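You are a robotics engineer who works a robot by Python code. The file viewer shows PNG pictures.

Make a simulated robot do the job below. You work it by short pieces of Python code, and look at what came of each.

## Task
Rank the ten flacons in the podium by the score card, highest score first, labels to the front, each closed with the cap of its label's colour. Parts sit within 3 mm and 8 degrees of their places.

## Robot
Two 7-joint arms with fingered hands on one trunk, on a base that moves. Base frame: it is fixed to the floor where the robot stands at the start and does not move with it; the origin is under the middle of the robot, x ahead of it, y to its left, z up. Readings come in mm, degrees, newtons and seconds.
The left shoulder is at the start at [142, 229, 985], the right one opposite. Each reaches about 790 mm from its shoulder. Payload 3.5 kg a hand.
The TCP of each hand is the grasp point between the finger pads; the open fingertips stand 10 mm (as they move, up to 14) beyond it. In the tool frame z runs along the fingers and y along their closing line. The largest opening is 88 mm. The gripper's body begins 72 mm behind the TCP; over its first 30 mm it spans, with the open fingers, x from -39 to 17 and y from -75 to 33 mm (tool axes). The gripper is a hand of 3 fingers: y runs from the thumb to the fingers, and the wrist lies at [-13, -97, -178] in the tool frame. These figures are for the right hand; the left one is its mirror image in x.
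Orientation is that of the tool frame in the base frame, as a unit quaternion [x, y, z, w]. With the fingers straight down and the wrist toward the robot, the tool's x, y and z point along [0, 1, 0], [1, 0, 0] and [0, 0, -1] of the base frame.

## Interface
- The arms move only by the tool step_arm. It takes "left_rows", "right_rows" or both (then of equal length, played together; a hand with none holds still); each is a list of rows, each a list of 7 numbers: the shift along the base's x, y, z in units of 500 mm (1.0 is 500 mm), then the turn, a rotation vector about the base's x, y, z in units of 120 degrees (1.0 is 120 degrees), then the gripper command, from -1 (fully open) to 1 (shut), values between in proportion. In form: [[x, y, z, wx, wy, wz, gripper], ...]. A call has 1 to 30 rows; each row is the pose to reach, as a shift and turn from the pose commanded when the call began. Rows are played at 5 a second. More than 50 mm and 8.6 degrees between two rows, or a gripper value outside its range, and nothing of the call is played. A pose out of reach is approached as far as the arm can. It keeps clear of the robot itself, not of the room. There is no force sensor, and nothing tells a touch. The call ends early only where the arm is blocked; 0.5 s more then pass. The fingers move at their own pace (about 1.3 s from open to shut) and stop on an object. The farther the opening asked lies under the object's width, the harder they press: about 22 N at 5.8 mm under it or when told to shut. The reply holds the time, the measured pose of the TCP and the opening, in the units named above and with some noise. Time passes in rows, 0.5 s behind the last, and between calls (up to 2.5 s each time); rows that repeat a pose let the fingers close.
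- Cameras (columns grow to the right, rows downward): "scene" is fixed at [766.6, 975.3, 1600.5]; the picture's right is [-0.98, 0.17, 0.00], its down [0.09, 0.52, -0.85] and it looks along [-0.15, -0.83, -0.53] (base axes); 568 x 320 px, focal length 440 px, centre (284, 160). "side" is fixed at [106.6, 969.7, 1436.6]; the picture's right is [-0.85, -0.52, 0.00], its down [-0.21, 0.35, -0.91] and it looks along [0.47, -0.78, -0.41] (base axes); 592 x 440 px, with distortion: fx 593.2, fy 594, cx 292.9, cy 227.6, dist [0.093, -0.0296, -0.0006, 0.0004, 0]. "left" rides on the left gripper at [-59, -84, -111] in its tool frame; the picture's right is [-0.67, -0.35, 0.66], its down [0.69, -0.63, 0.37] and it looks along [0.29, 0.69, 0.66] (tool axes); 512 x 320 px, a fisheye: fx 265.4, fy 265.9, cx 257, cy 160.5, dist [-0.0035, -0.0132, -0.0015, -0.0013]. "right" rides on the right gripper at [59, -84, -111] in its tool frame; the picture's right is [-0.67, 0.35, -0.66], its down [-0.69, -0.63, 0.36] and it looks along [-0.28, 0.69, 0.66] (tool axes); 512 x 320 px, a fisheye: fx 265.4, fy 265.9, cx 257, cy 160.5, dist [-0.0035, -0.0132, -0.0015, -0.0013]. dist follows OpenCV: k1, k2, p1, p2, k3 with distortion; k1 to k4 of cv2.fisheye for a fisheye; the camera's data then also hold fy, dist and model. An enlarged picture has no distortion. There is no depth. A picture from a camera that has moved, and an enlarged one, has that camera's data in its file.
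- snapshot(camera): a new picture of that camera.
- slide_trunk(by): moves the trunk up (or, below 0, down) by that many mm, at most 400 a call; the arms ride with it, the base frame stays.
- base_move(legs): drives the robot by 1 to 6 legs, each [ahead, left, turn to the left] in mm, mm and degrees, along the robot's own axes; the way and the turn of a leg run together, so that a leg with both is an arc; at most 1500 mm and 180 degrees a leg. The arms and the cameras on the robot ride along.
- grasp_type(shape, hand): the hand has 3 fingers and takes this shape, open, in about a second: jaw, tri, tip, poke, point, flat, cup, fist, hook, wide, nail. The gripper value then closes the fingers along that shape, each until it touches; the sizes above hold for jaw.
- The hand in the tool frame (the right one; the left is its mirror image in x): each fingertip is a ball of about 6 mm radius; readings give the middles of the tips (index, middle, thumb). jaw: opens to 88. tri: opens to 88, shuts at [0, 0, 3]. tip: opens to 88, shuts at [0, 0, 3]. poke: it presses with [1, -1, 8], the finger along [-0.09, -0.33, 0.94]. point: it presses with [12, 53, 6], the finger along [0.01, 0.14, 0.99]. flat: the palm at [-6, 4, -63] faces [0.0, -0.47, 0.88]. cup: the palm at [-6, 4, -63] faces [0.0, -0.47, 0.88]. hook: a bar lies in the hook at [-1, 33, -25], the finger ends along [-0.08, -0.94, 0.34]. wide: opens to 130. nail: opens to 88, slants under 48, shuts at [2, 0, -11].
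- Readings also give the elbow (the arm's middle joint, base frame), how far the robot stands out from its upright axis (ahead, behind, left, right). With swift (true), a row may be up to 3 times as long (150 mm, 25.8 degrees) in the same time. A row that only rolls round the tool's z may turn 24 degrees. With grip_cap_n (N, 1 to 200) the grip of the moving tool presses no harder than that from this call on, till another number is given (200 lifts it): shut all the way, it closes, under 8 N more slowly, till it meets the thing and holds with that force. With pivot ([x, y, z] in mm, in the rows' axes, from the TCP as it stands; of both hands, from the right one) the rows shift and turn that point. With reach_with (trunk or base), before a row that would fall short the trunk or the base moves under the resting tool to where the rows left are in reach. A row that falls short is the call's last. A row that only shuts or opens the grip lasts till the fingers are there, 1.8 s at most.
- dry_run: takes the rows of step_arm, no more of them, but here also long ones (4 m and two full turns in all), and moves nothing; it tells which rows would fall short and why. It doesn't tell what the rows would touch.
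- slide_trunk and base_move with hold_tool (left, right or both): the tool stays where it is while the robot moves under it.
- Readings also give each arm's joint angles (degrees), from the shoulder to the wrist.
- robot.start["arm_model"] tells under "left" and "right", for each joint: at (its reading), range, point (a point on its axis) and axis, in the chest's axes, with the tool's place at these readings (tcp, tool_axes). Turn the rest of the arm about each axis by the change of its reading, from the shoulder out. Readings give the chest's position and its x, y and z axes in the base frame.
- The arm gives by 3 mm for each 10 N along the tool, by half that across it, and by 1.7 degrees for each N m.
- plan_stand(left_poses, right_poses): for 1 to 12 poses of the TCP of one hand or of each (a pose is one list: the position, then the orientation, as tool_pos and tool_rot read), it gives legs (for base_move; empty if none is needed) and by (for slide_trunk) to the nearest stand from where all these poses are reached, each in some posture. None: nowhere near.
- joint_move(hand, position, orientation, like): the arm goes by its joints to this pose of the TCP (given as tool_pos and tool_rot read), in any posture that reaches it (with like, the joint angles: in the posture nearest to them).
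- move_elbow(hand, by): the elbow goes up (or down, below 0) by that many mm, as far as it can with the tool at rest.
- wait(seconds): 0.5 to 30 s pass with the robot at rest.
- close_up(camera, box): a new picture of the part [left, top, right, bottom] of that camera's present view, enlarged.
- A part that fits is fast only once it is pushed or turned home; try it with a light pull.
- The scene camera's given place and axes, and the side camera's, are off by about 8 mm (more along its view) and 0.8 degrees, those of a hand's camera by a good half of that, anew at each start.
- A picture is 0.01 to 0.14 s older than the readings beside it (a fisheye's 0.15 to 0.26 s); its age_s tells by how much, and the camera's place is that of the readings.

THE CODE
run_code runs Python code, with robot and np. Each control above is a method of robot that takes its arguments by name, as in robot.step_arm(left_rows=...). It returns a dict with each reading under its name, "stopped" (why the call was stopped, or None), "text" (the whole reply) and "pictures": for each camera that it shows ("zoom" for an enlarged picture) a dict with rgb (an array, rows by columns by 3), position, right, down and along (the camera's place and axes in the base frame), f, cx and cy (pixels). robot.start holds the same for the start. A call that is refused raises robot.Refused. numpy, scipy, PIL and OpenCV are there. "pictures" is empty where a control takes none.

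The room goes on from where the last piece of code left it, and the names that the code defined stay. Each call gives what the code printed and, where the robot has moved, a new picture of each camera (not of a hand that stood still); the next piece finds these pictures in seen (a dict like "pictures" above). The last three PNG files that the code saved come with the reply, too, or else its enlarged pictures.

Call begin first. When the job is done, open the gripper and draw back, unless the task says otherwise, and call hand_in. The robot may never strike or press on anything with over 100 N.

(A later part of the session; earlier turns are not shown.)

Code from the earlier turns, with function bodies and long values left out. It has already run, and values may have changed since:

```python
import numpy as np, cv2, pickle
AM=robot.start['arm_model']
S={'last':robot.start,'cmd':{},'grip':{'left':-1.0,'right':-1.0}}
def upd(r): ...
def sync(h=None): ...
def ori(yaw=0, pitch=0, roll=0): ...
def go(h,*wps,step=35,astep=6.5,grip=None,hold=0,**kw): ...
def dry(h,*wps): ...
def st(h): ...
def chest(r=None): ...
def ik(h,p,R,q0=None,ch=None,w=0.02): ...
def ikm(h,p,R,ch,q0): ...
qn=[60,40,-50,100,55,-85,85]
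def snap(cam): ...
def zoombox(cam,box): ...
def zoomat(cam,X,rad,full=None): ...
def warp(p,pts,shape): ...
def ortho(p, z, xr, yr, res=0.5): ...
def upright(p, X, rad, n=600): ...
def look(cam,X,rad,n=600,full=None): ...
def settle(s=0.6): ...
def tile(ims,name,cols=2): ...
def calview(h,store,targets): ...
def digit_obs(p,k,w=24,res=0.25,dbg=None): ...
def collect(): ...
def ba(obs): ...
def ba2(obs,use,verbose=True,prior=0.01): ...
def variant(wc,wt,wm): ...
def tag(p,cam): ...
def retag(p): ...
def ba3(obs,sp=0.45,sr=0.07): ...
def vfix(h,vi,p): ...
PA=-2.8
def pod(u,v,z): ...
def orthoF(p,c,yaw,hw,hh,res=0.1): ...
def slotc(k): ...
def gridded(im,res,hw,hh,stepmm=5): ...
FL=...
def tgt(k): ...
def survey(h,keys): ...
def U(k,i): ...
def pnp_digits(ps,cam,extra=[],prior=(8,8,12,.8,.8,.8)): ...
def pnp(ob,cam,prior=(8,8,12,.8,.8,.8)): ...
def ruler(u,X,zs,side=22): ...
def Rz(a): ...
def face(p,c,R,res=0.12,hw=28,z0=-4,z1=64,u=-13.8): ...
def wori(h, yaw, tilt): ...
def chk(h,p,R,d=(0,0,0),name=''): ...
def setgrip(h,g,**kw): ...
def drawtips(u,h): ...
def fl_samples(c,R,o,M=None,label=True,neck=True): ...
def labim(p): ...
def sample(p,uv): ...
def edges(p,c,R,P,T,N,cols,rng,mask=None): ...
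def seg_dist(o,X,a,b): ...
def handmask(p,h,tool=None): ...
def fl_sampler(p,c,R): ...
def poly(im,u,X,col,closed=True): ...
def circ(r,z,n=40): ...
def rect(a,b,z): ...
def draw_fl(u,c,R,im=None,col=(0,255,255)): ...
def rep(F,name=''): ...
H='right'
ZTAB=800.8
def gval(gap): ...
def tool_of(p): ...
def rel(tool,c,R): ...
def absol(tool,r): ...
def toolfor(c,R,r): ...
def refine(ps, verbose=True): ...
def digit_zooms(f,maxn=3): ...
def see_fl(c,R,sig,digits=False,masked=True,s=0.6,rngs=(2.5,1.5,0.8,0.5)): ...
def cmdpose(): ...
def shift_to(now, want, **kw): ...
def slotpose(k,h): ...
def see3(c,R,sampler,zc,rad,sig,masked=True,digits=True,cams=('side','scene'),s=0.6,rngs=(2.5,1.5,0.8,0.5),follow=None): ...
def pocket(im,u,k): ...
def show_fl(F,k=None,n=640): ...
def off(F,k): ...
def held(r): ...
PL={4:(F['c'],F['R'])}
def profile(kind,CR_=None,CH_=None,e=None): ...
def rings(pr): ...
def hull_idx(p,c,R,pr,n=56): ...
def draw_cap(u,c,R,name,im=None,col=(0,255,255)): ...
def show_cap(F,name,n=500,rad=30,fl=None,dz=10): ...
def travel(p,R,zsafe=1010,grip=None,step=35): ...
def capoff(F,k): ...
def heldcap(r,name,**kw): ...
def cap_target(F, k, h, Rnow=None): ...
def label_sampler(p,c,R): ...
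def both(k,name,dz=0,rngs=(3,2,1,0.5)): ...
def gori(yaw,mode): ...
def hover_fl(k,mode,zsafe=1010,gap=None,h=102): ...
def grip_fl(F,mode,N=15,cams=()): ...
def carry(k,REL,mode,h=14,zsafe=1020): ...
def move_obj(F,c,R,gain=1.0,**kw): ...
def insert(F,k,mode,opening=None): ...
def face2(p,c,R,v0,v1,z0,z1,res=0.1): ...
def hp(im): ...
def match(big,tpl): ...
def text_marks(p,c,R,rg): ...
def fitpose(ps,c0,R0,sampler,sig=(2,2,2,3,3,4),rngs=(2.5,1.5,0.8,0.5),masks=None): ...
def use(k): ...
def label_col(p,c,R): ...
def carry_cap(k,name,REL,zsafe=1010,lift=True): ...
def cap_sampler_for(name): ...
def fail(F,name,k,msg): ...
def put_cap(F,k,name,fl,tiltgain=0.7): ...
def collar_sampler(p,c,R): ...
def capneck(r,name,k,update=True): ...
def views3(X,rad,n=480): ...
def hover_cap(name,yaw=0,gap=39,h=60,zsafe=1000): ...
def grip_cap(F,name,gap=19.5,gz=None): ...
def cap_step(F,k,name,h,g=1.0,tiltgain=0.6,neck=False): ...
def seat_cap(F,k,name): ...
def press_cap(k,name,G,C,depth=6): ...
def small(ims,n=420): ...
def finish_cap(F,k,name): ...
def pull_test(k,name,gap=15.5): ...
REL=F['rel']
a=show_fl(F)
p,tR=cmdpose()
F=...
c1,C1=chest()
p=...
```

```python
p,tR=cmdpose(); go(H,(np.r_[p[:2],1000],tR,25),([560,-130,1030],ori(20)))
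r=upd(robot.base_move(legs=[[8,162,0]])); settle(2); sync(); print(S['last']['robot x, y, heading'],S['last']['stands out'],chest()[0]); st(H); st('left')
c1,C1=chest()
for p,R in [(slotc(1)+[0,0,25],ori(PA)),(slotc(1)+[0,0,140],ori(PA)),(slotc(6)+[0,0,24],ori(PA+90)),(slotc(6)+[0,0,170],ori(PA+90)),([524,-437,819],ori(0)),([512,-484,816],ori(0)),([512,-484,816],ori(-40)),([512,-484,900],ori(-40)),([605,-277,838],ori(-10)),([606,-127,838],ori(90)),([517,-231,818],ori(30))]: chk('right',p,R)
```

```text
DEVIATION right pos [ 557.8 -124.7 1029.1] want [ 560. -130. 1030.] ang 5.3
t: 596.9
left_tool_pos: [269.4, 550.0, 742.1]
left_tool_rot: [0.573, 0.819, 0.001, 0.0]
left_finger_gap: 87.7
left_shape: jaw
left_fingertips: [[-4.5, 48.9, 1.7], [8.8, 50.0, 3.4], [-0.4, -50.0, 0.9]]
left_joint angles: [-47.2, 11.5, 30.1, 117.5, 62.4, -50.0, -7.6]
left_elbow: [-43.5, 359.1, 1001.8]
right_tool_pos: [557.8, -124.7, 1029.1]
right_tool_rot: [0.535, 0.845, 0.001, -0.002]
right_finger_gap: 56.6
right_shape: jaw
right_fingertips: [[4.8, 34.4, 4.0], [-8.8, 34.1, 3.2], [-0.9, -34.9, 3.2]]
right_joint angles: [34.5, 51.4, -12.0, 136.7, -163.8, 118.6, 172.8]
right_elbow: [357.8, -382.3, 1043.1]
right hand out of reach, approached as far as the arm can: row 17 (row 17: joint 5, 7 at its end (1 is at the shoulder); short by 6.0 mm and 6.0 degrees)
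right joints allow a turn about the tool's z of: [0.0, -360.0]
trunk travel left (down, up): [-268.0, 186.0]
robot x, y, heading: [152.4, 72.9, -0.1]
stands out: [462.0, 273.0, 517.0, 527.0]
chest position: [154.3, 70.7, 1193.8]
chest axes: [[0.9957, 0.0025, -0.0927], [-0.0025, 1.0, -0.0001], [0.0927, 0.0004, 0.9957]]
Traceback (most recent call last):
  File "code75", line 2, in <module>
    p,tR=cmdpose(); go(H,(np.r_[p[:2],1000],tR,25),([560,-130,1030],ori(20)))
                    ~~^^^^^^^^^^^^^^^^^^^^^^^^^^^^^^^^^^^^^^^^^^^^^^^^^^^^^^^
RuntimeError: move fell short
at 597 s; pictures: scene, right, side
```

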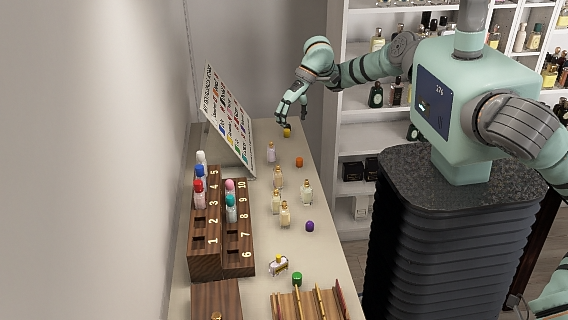

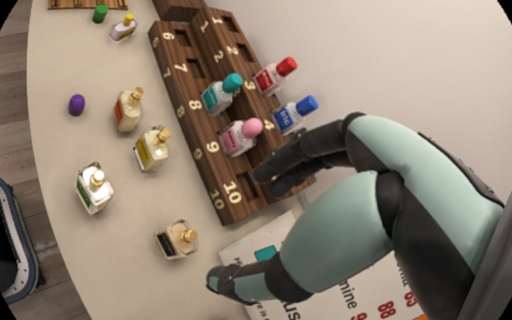

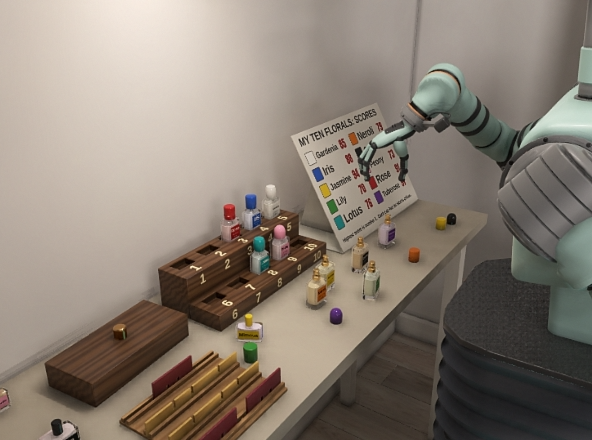

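```python
sync(H); p,tR=cmdpose(); w=([540,-140,1150],ori(40)); print(dry(H,w)[:300]); go(H,w); st(H)
q,e,m=ikm(H,[540,-200,1150],ori(20),chest(),qn); print(q,e,m)
r=upd(robot.joint_move(hand=H,position=[540,-200,1150],orientation=list(ori(20).as_quat()),like=list(map(float,q)))); sync(H); st(H)
```

```text
every row is in reach
right fingertips at the last pose, as now bent (base frame): [[563.0, -114.0, 1145.0], [572.0, -125.0, 1146.0], [514.0, -163.0, 1146.0]]
right pos [ 541.7 -140.1 1148.6] err [ 1.7 -0.1 -1.4] rot err [ 0.06 -0.15  0.1 ] gap 56.6 q [  50.   59.   -1.  131. -140.  128.  159.] elbow [ 393. -396. 1118.]
[ 43.71  96.95 -10.99 131.94 118.1  -85.45  60.74] 0.004067924898606293 12.058233300415765
right pos [ 539.3 -199.7 1149.1] err [0. 0. 0.] rot err [0. 0. 0.] gap 56.7 q [ 46. 100. -14. 133. 119. -82.  60.] elbow [ 270. -459. 1265.]
at 603 s; pictures: scene, right, side
```

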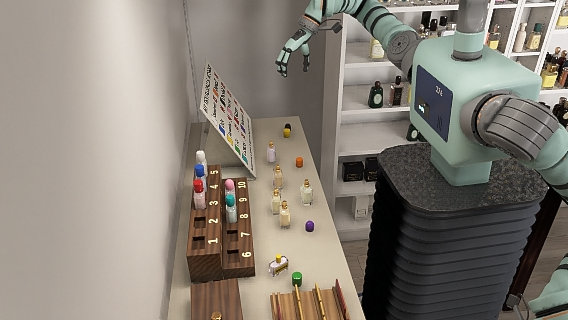

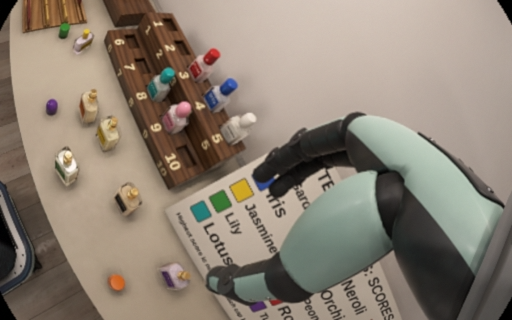

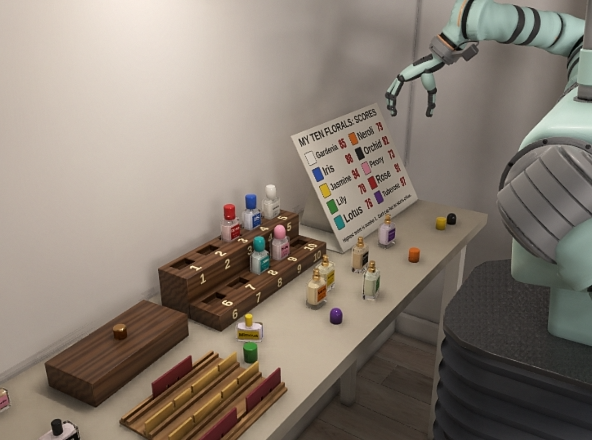

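```python
r=upd(robot.base_move(legs=[[8,162,0]])); settle(2); sync(); print(S['last']['robot x, y, heading'],S['last']['stands out'],chest()[0]); st(H); st('left')
c1,C1=chest()
for p,R in [(slotc(1)+[0,0,25],ori(PA)),(slotc(1)+[0,0,140],ori(PA)),(slotc(6)+[0,0,24],ori(PA+90)),(slotc(6)+[0,0,170],ori(PA+90)),([524,-437,819],ori(0)),([512,-484,816],ori(0)),([512,-484,816],ori(-40)),([512,-484,900],ori(-40)),([605,-277,838],ori(-10)),([606,-127,838],ori(90)),([517,-231,818],ori(30))]: chk('right',p,R)
```

```text
[161.5, 235.7, 0.2] [445.0, 274.0, 517.0, 597.0] [ 162.6  234.1 1190.2]
right pos [ 547.4  -35.8 1149.3] err [0. 0. 0.] rot err [0. 0. 0.] gap 56.7 q [ 46. 100. -13. 133. 119. -82.  60.] elbow [ 275. -291. 1266.]
left pos [278.  713.6 741.2] err [0. 0. 0.] rot err [0. 0. 0.] gap 87.7 q [-47.  12.  30. 118.  62. -50.  -7.] elbow [-37. 524. 998.]
 right [846. 184. 916.] [ 79.  16. -61.  43.  62. -71.  70.] err 0.0 margin 39 [ 512.   16. 1124.]
 right [ 846.  184. 1031.] [ 88.  22. -58.  50.  74. -85.  73.] err 0.0 margin 45 [ 522.    1. 1181.]
 right [769. 188. 861.] [ 72.   9. -18.  23.  93. -89. -53.] err 0.0 margin 21 [ 501.   30. 1093.]
 right [ 769.  188. 1007.] [  77.   20.  -29.   45.  111. -103.  -26.] err 0.0 margin 43 [ 514.  -14. 1132.]
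 right [ 524 -437  819] [ -3.  64.  11.  61. 107. -58. -27.] err 0.0 margin 57 [ 204. -280. 1060.]
 right [ 512 -484  816] [  8.  60.  22.  42. 103. -71. -40.] err 0.0 margin 40 [ 247. -270. 1048.]
 right [ 512 -484  816] [  3.  87. -35.  67.  83. -24.  42.] err 0.0 margin 60 [ 228. -305. 1154.]
 right [ 512 -484  900] [ -2. 103. -35.  76.  97. -23.  41.] err 0.0 margin 44 [ 226. -303. 1235.]
 right [ 605 -277  838] [ 14.  86. -37.  95.  64. -35.  52.] err 0.0 margin 49 [ 256. -301. 1151.]
 right [ 606 -127  838] [ 29.  58. -23.  77. 129. -98. -55.] err 0.0 margin 35 [ 334. -242. 1049.]
 right [ 517 -231  818] [-13.  82. -13. 100. 111. -34. -31.] err 0.0 margin 44 [ 188. -303. 1135.]
at 607 s; pictures: scene, right, left, side
```

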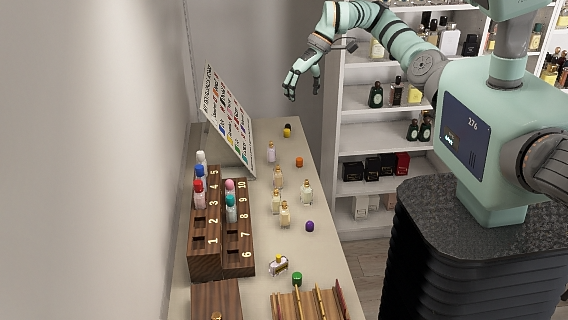

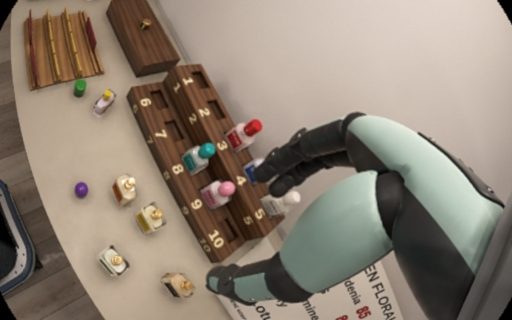

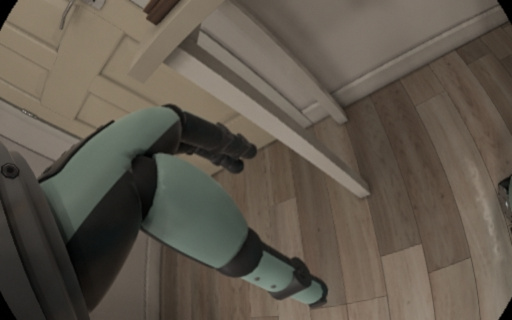

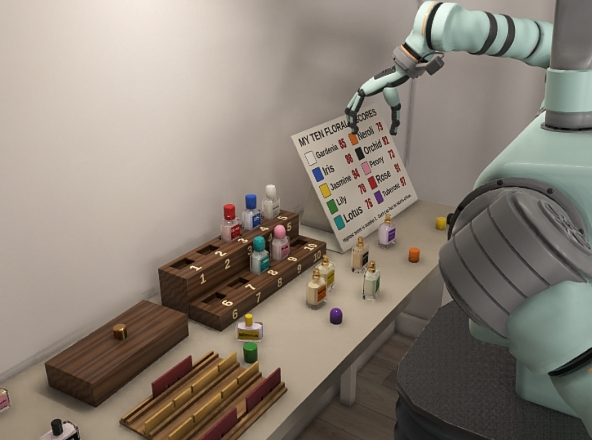

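```python
use('jas'); F=hover_fl('jas','d',zsafe=1020); a=show_fl(F)
assert F['inl']>60 and np.abs(F['x'][:2]).max()<3.5
F=grip_fl(F,'d'); REL=F['rel']; a+=F['ims']
F=carry(2,REL,'d',zsafe=1020); F=held(F['rel']); off(F,2); tile(small(a+show_fl(F,2),520),'a.png',3)
```

```text
jas c [630.71 -10.19 801.28] yaw/tilt [-2.06  0.05 -0.01] x [ 0.65 -0.2   0.48 -0.01  0.05 -0.21] n 90 90 med 0.04
 hover rel [ -1.5   -0.47 102.03]
right pos [631.8  -8.8 903.1] err [1.71 0.17 0.3 ] rot err [-0.16  0.16  0.23] gap 44.8 q [ 42.  66. -48. 123.  61. -86.  92.] elbow [ 369. -250. 1096.]
 low rel [ 0.48 -0.19 37.42] [58] 58
 held c [629.56  -9.87 801.2 ] yaw/tilt [-2.86  0.16 -0.15] x [-0.19  1.13  0.06 -0.15  0.16 -0.9 ] n 46 46 med 0.03
 held rel [-0.52 -1.03 37.58] gap 20.0 [[5.2, 15.8, 4.1], [-8.6, 17.3, 4.2], [-0.1, -17.1, 2.0]]
  slot 2 offset u,v,h [ 0.53 -0.41 15.75] turn [-1.33  0.92 -0.35] n [47, 70, 31] 148 med 0.03 rel [-1.24 -1.51 37.55] gap 19.8
right pos [845.1 109.2 943.8] err [ 1.49 -1.38  1.33] rot err [-0.16  0.17  0.21] gap 19.8 q [ 74.  30. -52.  60.  64. -80.  70.] elbow [ 514.  -59. 1114.]
  slot 2 offset u,v,h [ 0.64 -0.54 15.84] turn [-1.38  0.85 -0.34] n [47, 70, 31] 148 med 0.03 rel [-1.23 -1.48 37.52] gap 19.8
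at 626 s; pictures: scene, right, side, a.png
```

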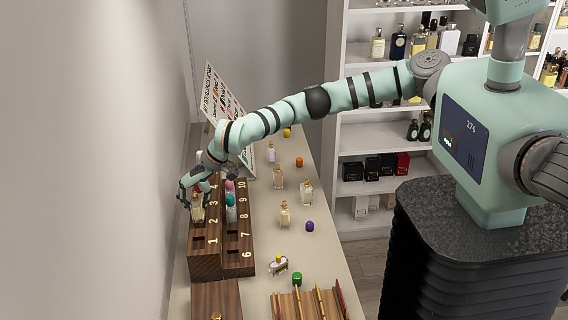

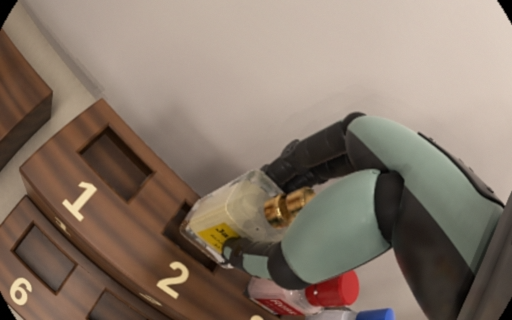

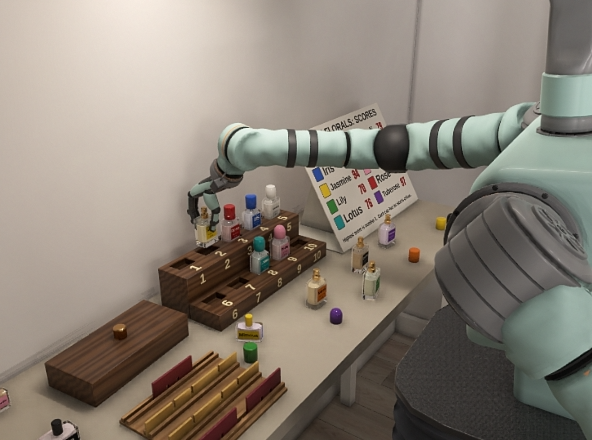

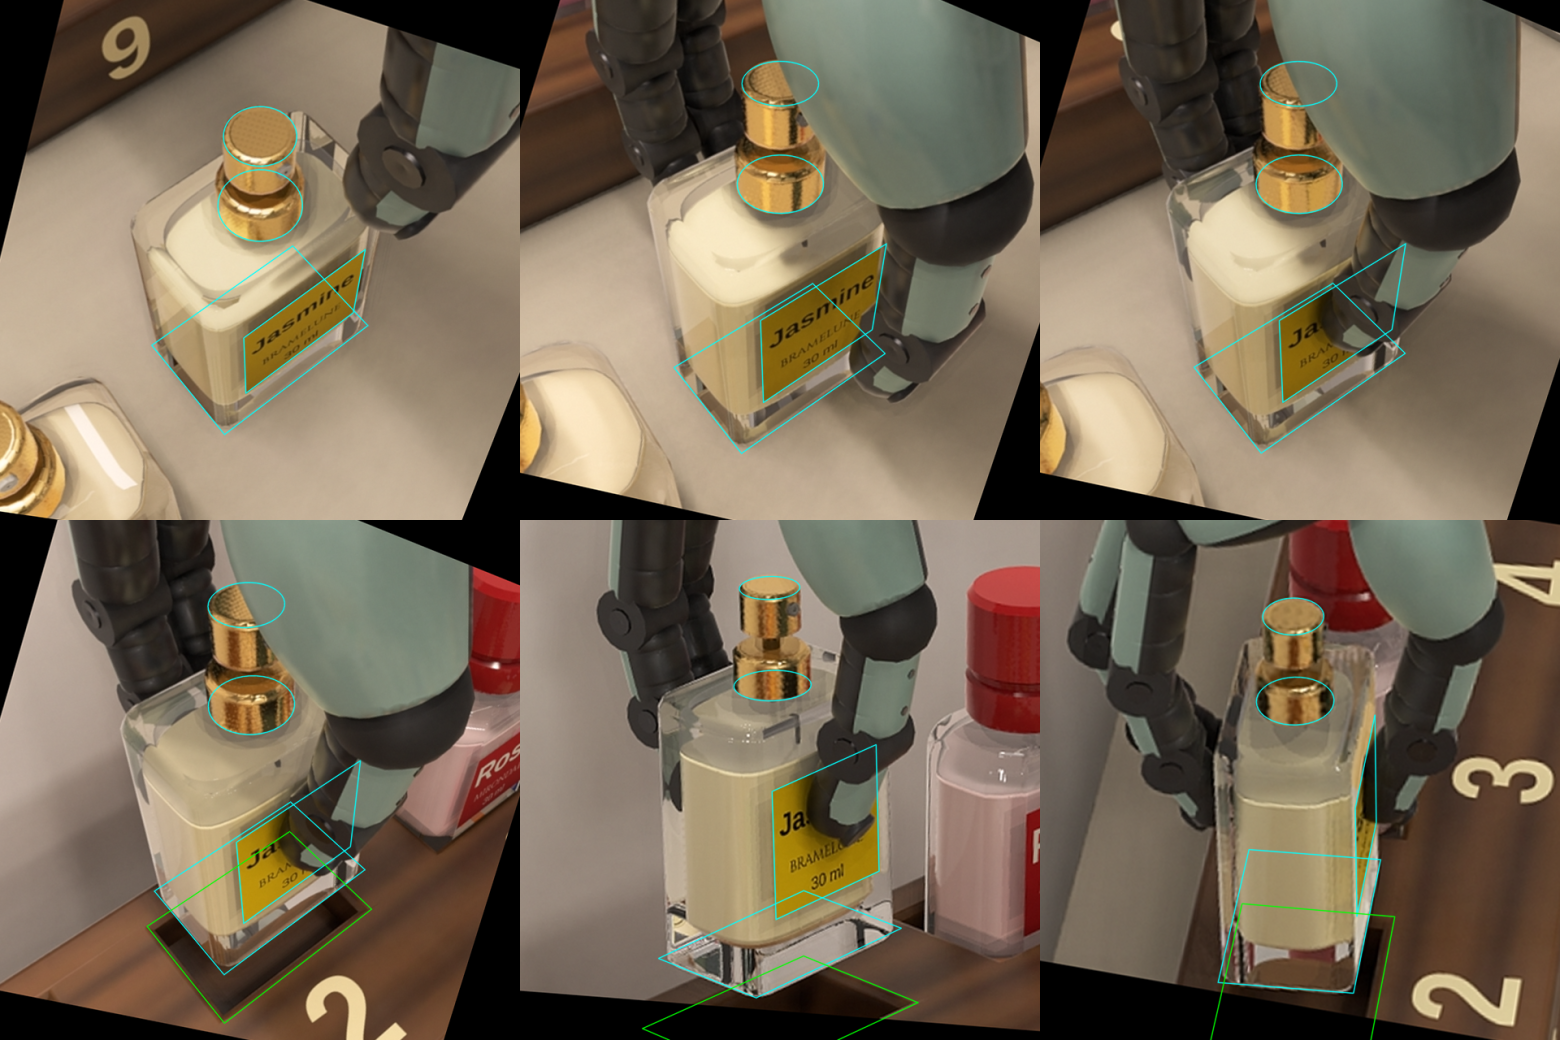

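```python
F=insert(F,2,'d')
F=hover_cap('yellow',yaw=0,zsafe=1025); st(H); a=show_cap(F,'yellow')
assert F['inl']>25
F=grip_cap(F,'yellow',gap=16.3); a+=F['ims']
F=carry_cap(2,'yellow',F['rel'],zsafe=1020); tile(small(a+show_cap(F,'yellow',640,40,PL[2],0)),'a.png',3)
```

```text
slot 2 offset u,v,h [-0.02  0.1   2.87] turn [ 0.96 -0.79  2.59] n [44, 70, 33] 147 med 0.03 rel [-1.22 -1.56 37.42] gap 20.5
  slot 2 offset u,v,h [0.41 0.85 3.81] turn [ 0.29 -0.4  -1.57] n [44, 70, 32] 146 med 0.02 rel [-0.4  -1.48 37.68] gap 20.5
  slot 2 offset u,v,h [-0.19  0.52  3.85] turn [ 0.27  0.14 -0.72] n [44, 70, 32] 146 med 0.04 rel [-0.44 -1.57 37.52] gap 20.5
  slot 2 offset u,v,h [-0.31  0.6  -5.5 ] turn [ 0.32  0.02 -0.74] n [44, 70, 30] 144 med 0.02 rel [-0.4  -1.44 37.6 ] gap 20.5
  slot 2 offset u,v,h [ -0.05  -0.35 -12.96] turn [-0.17 -0.11  0.3 ] n [44, 70, 31] 145 med 0.03 rel [-0.9  -1.08 37.48] gap 19.5
placed:
  slot 2 offset u,v,h [ -0.12  -0.51 -12.88] turn [-0.26 -0.07  0.05] n [90, 89, 33] 212 med 0.05 rel [ -1.83  -1.18 108.02] gap 38.6
DEVIATION right pos [ 525.1 -434.5  952.3] want [ 524.   -435.55  860.8 ] ang 0.2
t: 643.8
left_tool_pos: [277.7, 713.0, 742.2]
left_tool_rot: [0.573, 0.819, 0.001, 0.0]
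left_finger_gap: 87.7
left_shape: jaw
left_fingertips: [[-4.5, 48.9, 1.7], [8.8, 50.0, 3.4], [-0.4, -50.0, 0.9]]
left_joint angles: [-47.9, 11.9, 30.5, 118.9, 62.9, -50.4, -6.5]
left_elbow: [-38.9, 524.6, 999.8]
right_tool_pos: [525.1, -434.5, 952.3]
right_tool_rot: [0.708, 0.706, -0.001, 0.001]
right_finger_gap: 38.4
right_shape: jaw
right_fingertips: [[5.4, 25.6, 4.1], [-9.3, 26.0, 4.1], [0.6, -26.2, 3.0]]
right_joint angles: [101.4, 113.3, -136.2, 77.2, 165.0, -35.8, -49.7]
right_elbow: [226.4, -293.6, 1274.1]
right hand out of reach, approached as far as the arm can: row 7 (row 7: joint 3, 5 at its end (1 is at the shoulder); short by 18.0 mm and 0.0 degrees)
right joints allow a turn about the tool's z of: [0.0, 0.0]
trunk travel left (down, up): [-262.0, 192.0]
robot x, y, heading: [161.5, 235.7, 0.2]
stands out: [413.0, 275.0, 516.0, 740.0]
chest position: [164.5, 232.8, 1186.0]
chest axes: [[0.995, 0.0027, -0.0999], [-0.0026, 1.0, 0.001], [0.0999, -0.0007, 0.995]]
Traceback (most recent call last):
  File "code79", line 3, in <module>
    F=hover_cap('yellow',yaw=0,zsafe=1025); st(H); a=show_cap(F,'yellow')
  File "code64", line 5, in hover_cap
    travel(c+[0,0,h]-tR.apply([CX,0,0]),tR,zsafe,grip=gval(gap))
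    ~~~~~~^^^^^^^^^^^^^^^^^^^^^^^^^^^^^^^^^^^^^^^^^^^^^^^^^^^^^^
  File "code39", line 21, in travel
    return go(H,*w,grip=grip,step=step)
RuntimeError: move fell short
at 644 s; pictures: scene, right, side, b.png
```

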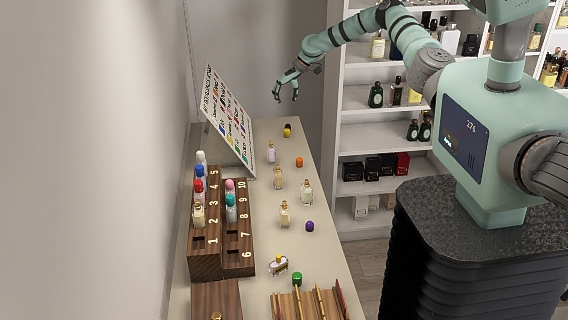

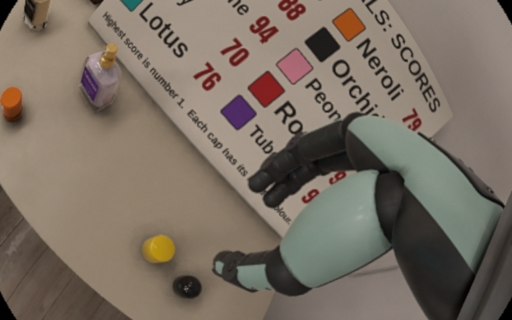

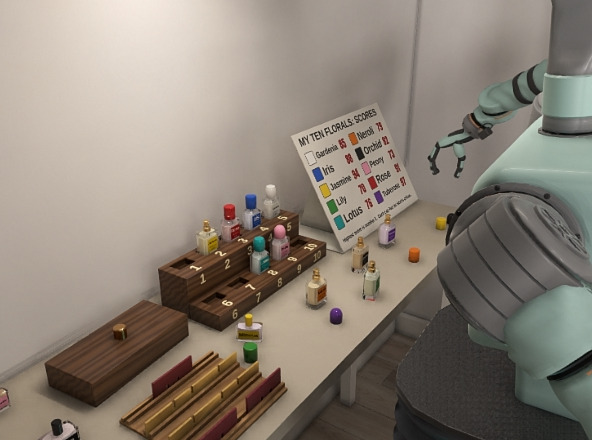

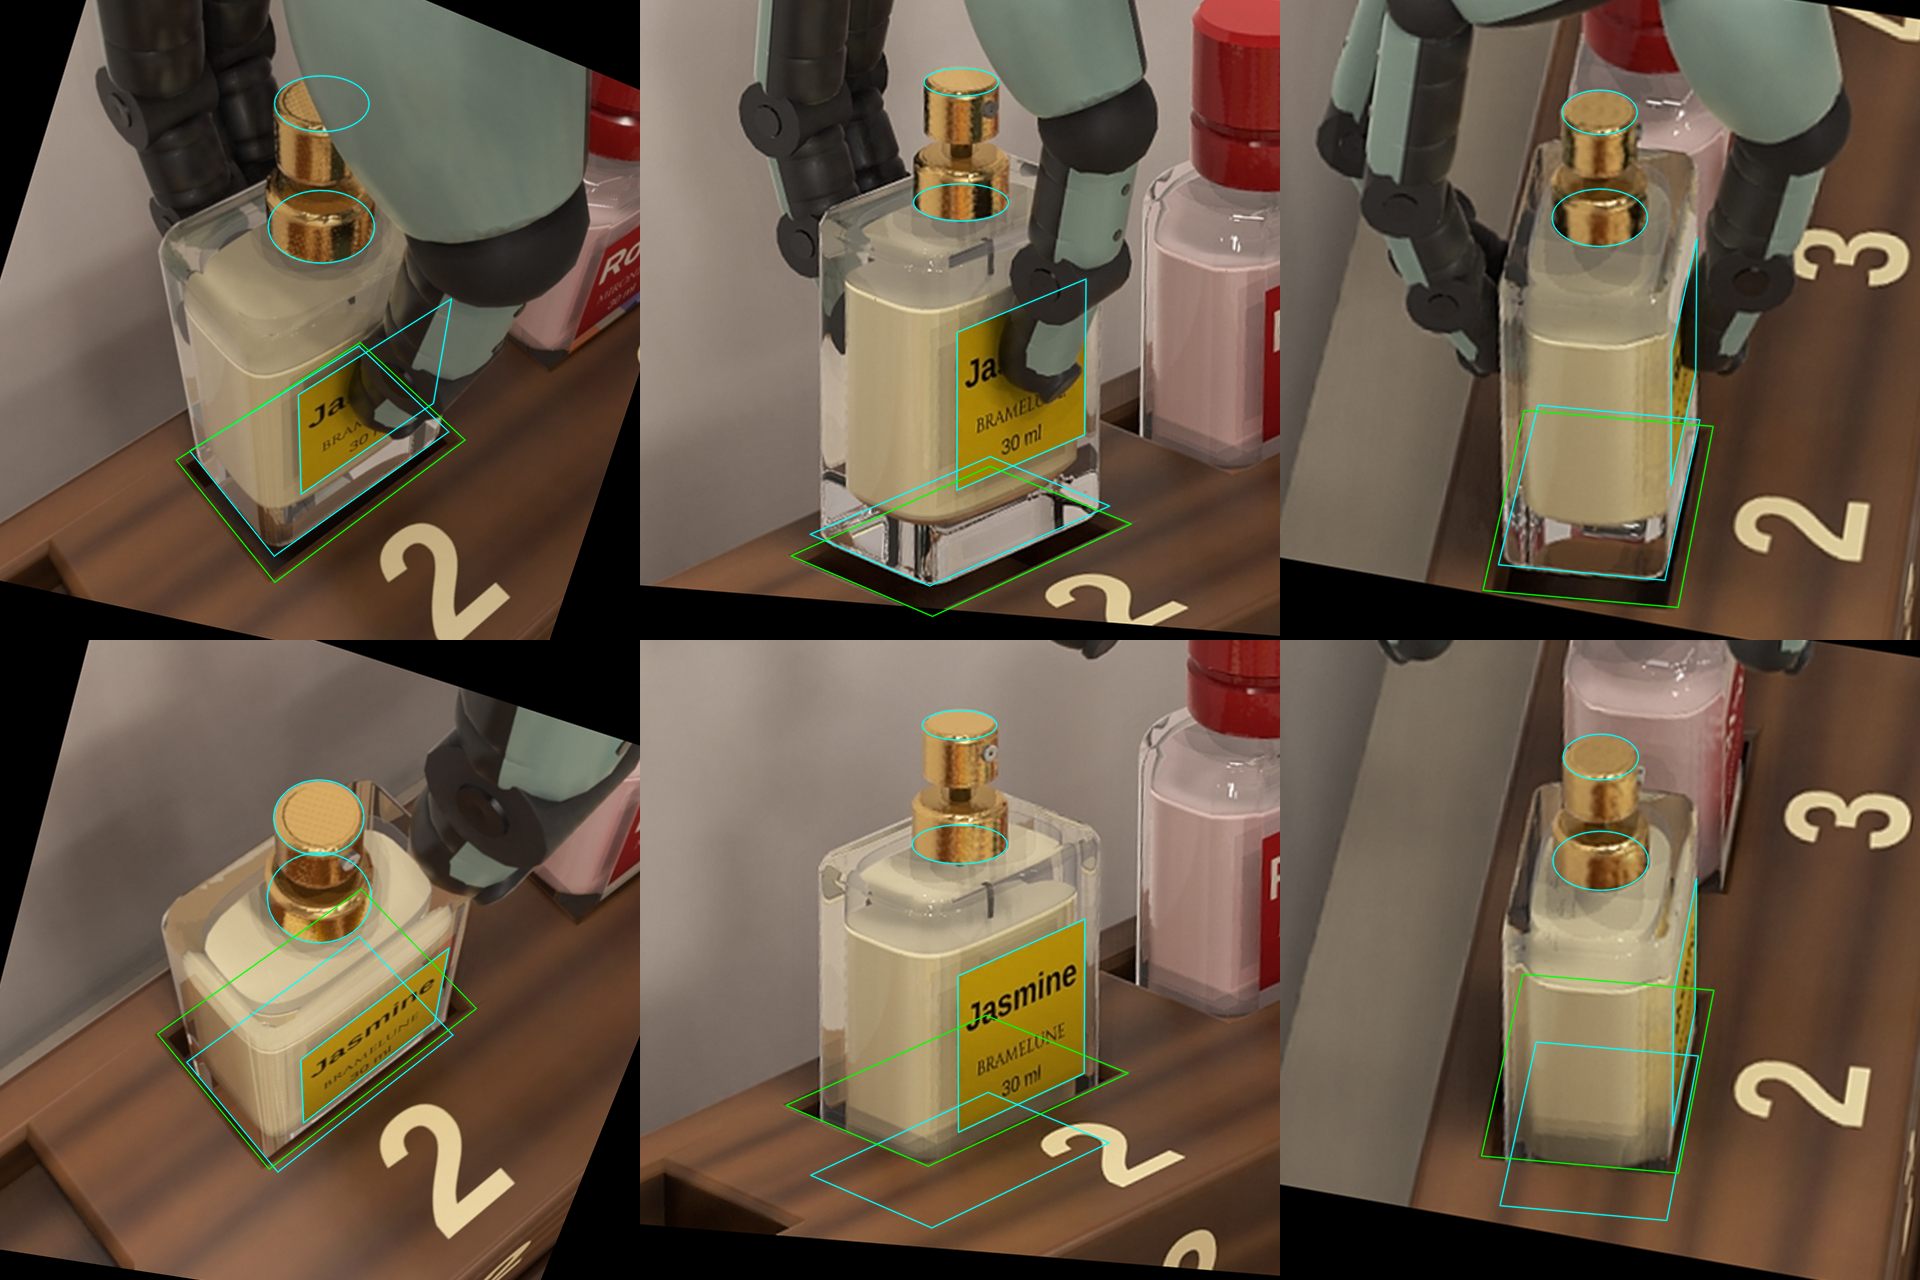

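```python
sync(H); r=upd(robot.move_elbow(hand=H,by=-170)); sync(H); st(H)
print(dry(H,([524,-435.5,860],ori(0)),([524,-435.5,819],ori(0)))[:250])
```

```text
right pos [ 525.1 -434.6  952.4] err [0. 0. 0.] rot err [0. 0. 0.] gap 38.4 q [ 101.  113. -136.   77.  165.  -36.  -50.] elbow [ 226. -294. 1274.]
right hand would fall short: row 1, 2, 3 (row 1: joint 3, 5 at its end (1 is at the shoulder); short by 41.0 mm and 0.0 degrees; another posture of the arm reaches the last pose; with reach_with the robot looks for a place from which the rows are in
at 644 s; pictures: scene, side
```

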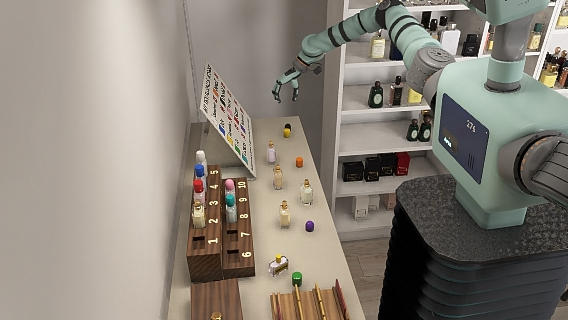

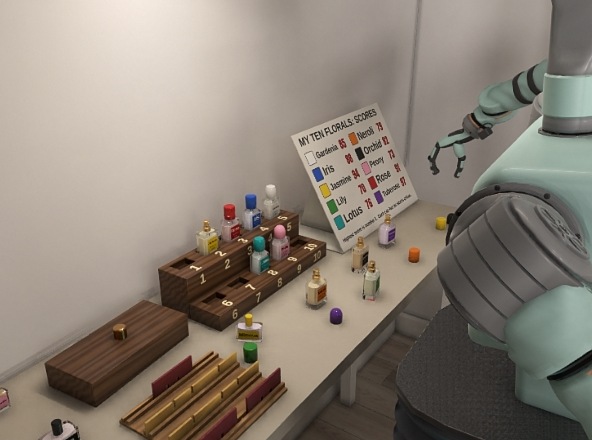

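```python
import inspect
st('right'); st('left')
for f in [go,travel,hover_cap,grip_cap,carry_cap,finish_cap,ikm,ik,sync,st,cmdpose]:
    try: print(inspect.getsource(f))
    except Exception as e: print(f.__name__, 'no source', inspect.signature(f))
```

```text
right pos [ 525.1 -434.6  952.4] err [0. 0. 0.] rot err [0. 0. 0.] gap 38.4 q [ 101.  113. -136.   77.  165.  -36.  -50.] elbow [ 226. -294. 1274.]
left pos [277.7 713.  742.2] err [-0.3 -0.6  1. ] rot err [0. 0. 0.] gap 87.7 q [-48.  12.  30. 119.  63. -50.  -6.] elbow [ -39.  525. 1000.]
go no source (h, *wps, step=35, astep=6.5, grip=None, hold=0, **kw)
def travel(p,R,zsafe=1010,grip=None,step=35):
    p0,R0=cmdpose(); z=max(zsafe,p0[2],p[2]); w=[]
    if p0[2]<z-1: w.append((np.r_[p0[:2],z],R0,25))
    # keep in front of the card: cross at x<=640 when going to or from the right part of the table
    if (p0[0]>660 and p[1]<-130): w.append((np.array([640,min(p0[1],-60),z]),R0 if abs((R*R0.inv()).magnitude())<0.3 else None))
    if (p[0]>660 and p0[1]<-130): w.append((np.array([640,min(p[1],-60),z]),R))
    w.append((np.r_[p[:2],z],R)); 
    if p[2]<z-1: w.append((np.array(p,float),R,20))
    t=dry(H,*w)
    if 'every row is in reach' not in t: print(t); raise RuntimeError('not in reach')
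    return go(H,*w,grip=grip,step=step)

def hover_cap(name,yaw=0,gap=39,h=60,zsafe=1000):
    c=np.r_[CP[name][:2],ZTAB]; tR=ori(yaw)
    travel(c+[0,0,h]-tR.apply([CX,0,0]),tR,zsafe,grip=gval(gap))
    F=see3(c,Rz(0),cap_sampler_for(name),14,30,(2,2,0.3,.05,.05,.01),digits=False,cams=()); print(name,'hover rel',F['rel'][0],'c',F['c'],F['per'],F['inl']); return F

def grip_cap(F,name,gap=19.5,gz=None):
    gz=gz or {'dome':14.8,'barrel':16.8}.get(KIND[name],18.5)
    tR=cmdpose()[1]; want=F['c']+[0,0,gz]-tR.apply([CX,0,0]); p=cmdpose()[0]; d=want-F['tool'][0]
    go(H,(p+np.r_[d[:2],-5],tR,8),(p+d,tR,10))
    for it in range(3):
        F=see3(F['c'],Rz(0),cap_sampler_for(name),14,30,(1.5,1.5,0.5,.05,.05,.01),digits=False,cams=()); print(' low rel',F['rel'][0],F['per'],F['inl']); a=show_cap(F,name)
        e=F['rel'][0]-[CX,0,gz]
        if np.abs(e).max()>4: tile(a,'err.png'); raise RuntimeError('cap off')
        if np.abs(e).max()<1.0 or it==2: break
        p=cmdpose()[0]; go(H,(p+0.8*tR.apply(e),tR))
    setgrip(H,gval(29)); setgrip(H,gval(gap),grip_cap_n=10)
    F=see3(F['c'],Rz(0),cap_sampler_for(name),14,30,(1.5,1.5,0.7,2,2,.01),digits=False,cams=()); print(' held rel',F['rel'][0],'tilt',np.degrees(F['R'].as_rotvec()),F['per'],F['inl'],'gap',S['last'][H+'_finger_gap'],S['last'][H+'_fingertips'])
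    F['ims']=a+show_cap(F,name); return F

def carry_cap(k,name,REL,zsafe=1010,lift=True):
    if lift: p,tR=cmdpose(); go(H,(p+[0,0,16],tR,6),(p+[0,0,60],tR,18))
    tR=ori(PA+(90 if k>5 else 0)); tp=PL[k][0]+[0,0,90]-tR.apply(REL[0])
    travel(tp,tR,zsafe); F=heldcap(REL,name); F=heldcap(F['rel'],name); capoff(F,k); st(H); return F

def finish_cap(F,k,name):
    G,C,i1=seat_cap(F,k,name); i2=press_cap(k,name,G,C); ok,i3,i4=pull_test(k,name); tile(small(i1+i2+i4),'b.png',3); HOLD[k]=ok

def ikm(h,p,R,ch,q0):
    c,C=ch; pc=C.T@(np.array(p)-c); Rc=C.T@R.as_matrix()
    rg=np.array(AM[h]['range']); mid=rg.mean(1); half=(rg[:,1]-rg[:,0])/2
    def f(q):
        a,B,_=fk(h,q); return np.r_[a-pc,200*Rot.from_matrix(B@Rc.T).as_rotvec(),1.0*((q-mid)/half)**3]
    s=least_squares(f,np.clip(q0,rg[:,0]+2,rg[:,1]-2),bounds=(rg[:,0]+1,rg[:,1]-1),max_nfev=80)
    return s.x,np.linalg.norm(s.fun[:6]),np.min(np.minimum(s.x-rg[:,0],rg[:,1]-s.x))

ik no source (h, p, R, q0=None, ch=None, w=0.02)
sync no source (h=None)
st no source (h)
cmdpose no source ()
at 644 s; pictures: none, as the robot has not moved
```

```python
H='right'
p,R=cmdpose()
for w in [[(p+[0,0,80],R,20),(np.array([450,-450,1100.]),R,25)]]:
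    print(dry(H,*w))
for P in [(450,-450,1100),(500,-450,1080),(524,-437,860),(524,-437,820)]:
    for q0 in [[-3,64,11,61,107,-58,-27],[60,40,-50,100,55,-85,85]]:
        q,e,m=ikm(H,np.array(P,float),R,chest(),np.array(q0,float)); print(P,q.round(),round(e,2),round(m,1))
print(np.array(AM['right']['range']))
```

```text
every row is in reach
right fingertips at the last pose, as now bent (base frame): [[475.0, -445.0, 1097.0], [475.0, -459.0, 1097.0], [423.0, -450.0, 1098.0]]
(450, -450, 1100) [ -16.   74.   60.   78.  121. -111.    8.] 0.0 43.0
(450, -450, 1100) [ -16.   74.   60.   78.  121. -111.    8.] 0.0 43.0
(500, -450, 1080) [  -6.   76.   48.   74.  115. -105.    6.] 0.0 48.6
(500, -450, 1080) [  -6.   76.   48.   74.  115. -105.    6.] 0.0 48.6
(524, -437, 860) [ -1.  57.  31.  69.  95. -78. -17.] 0.0 64.7
(524, -437, 860) [ -7.  65.  20.  68. 104. -65. -19.] 0.0 59.5
(524, -437, 820) [  1.  54.  29.  63.  93. -73. -23.] 0.01 61.4
(524, -437, 820) [ -5.  68.   8.  63. 110. -55. -27.] 0.01 53.7
[[ -66.  170.]
 [ -23.  147.]
 [-147.  147.]
 [   2.  144.]
 [-164.  164.]
 [-164.  164.]
 [-172.  172.]]
at 644 s; pictures: scene, side
```

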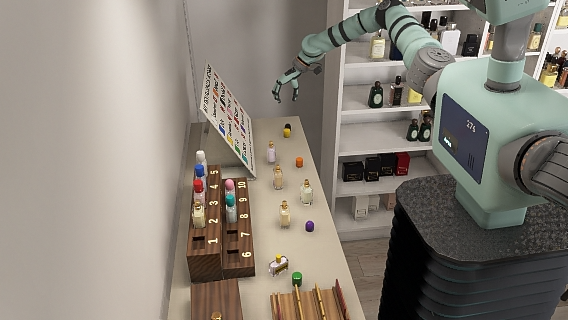

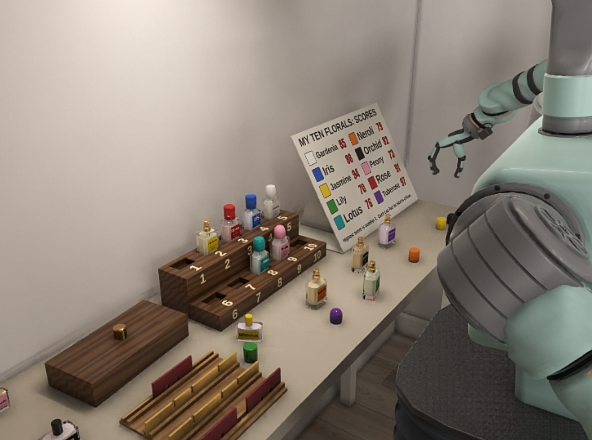

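```python
p,R=cmdpose()
go(H,(p+[0,0,80],R,20),(np.array([450,-450,1100.]),R,25)); st(H)
r=robot.joint_move(hand='right',position=[450,-450,1100],orientation=list(R.as_quat()),like=[-16,74,60,78,121,-111,8]); upd(r); print(r['stopped']); sync(H); st(H)
```

```text
right pos [ 448.8 -450.1 1098.7] err [-1.2 -0.1 -1.3] rot err [0.   0.   0.16] gap 38.4 q [ 102.  133. -105.   80.  145.  -71.  -20.] elbow [ 132. -278. 1273.]
None
right pos [ 450.5 -450.8 1099.7] err [0. 0. 0.] rot err [0. 0. 0.] gap 38.4 q [ -18.   75.   61.   79.  122. -110.    8.] elbow [ 164. -301. 1135.]
at 651 s; pictures: scene, right, side
```

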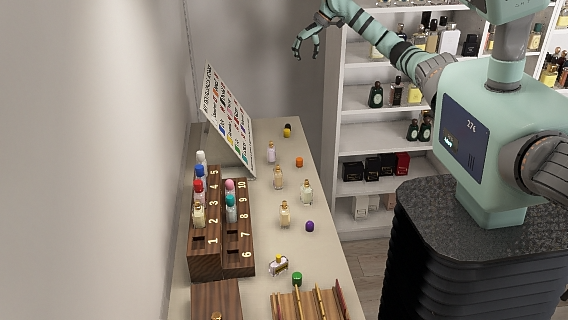

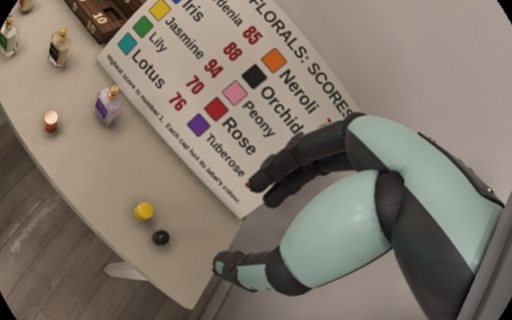

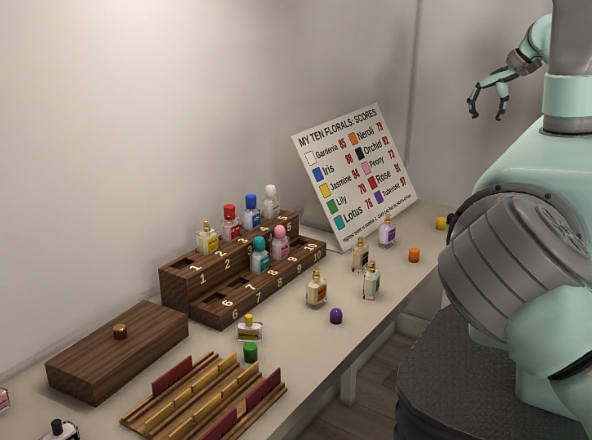

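```python
go(H,(np.array([520,-438,950.]),ori(0),25)); st(H)
F=hover_cap('yellow',yaw=0,zsafe=940); st(H)
tile(show_cap(F,'yellow'),'a.png',3)
```

```text
right pos [ 521.  -436.2  952.4] err [1.  1.8 2.4] rot err [ 0.49  0.16 -0.16] gap 38.4 q [ -3.  62.  40.  77. 101. -93.  -4.] elbow [ 202. -276. 1054.]
yellow hover rel [-2.5   0.13 61.4 ] c [ 523.3  -437.24  800.48] [46] 46
right pos [ 523.5 -434.9  861.6] err [-0.5   0.65  0.8 ] rot err [ 0.49  0.16 -0.16] gap 38.4 q [  0.  53.  36.  70.  93. -84. -15.] elbow [ 211. -257. 1015.]
at 656 s; pictures: scene, right, side, a.png
```

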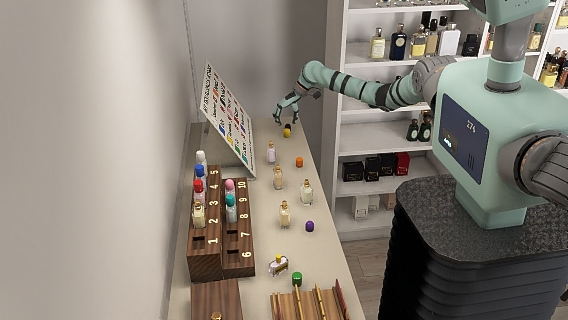

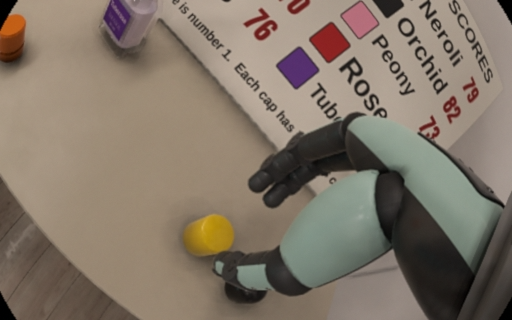

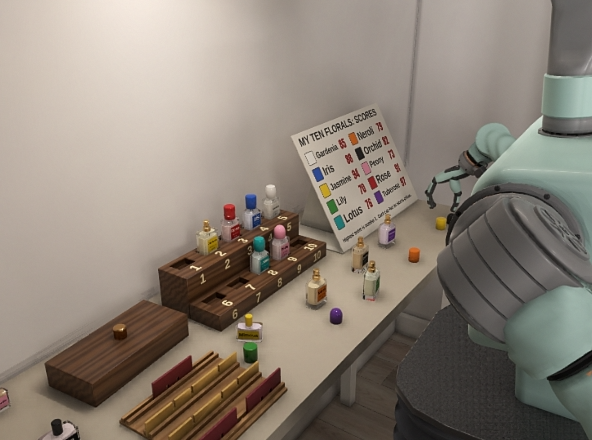

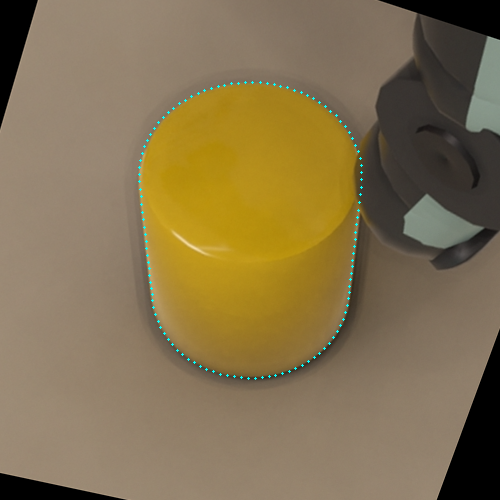

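```python
F=grip_cap(F,'yellow',gap=16.3); tile(small(F['ims']),'a.png',3); st(H)
```

```text
low rel [-2.33  0.16 17.02] [41] 38
 low rel [-1.42  0.05 18.12] [43] 43
 held rel [-2.73  0.5  17.71] tilt [ 0.35 -1.54  0.  ] [33] 33 gap 19.2 [[4.5, 15.1, 3.4], [-9.8, 15.5, 2.5], [0.1, -16.5, 1.8]]
right pos [ 525.2 -436.7  818.4] err [ 1.15  0.47 -0.67] rot err [ 0.49  0.16 -0.16] gap 19.2 q [  2.  50.  35.  64.  90. -79. -23.] elbow [ 223. -245.  997.]
at 662 s; pictures: scene, right, side, a.png
```

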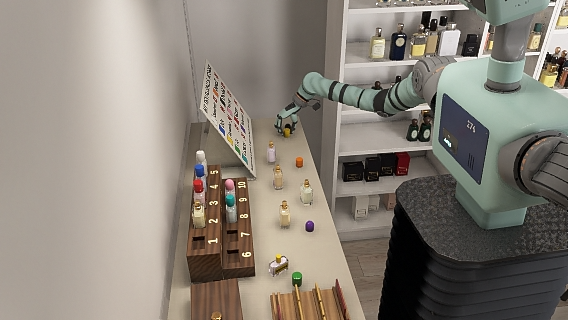

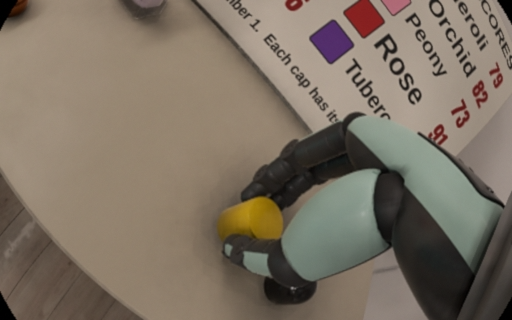

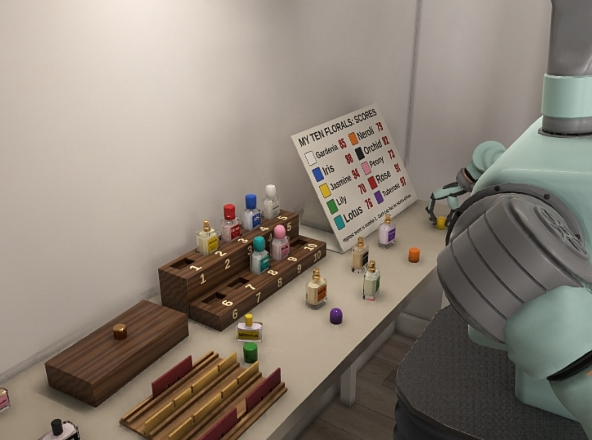

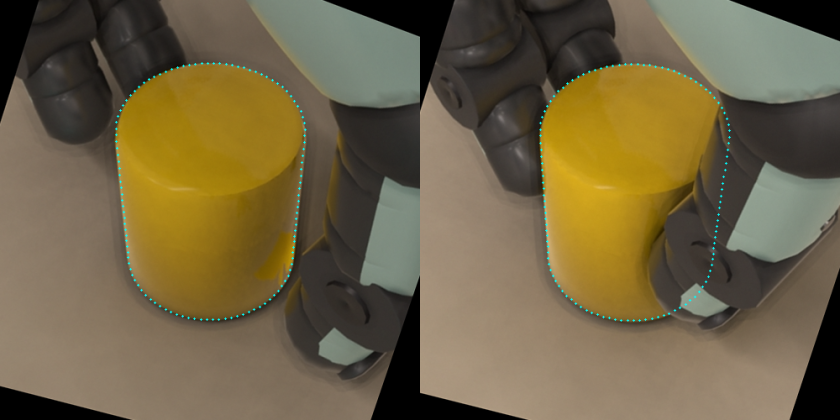

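```python
p,tR=cmdpose(); go(H,(p+[0,0,16],tR,6),(p+[0,0,60],tR,18),(p+[0,0,125],tR,25),(np.array([590,-20,960.]),tR,35)); st(H)
F=carry_cap(2,'yellow',F['rel'],zsafe=1020,lift=False)
```

```text
right pos [590.6 -18.  962.1] err [0.6 2.  2.1] rot err [ 0.41  0.24 -0.16] gap 18.9 q [  26.   55.  -16.  134.   76. -114.   87.] elbow [ 332. -236. 1026.]
  cap over 2 u,v,h [-1.97 -0.36 91.25] tilt [-1.17  0.71] n [32, 34, 33] 97 med 0.06 rel [-3.77 -0.43 16.92] gap 19.4
right pos [840.2 112.7 986.2] err [-1.84  0.34  0.48] rot err [0.41 0.07 0.21] gap 19.4 q [ 70.  25. -34.  64.  59. -94.  68.] elbow [ 508.  -50. 1094.]
at 672 s; pictures: scene, right, side, 1574_zoom.png, 1575_zoom.png, 1576_zoom.png
```

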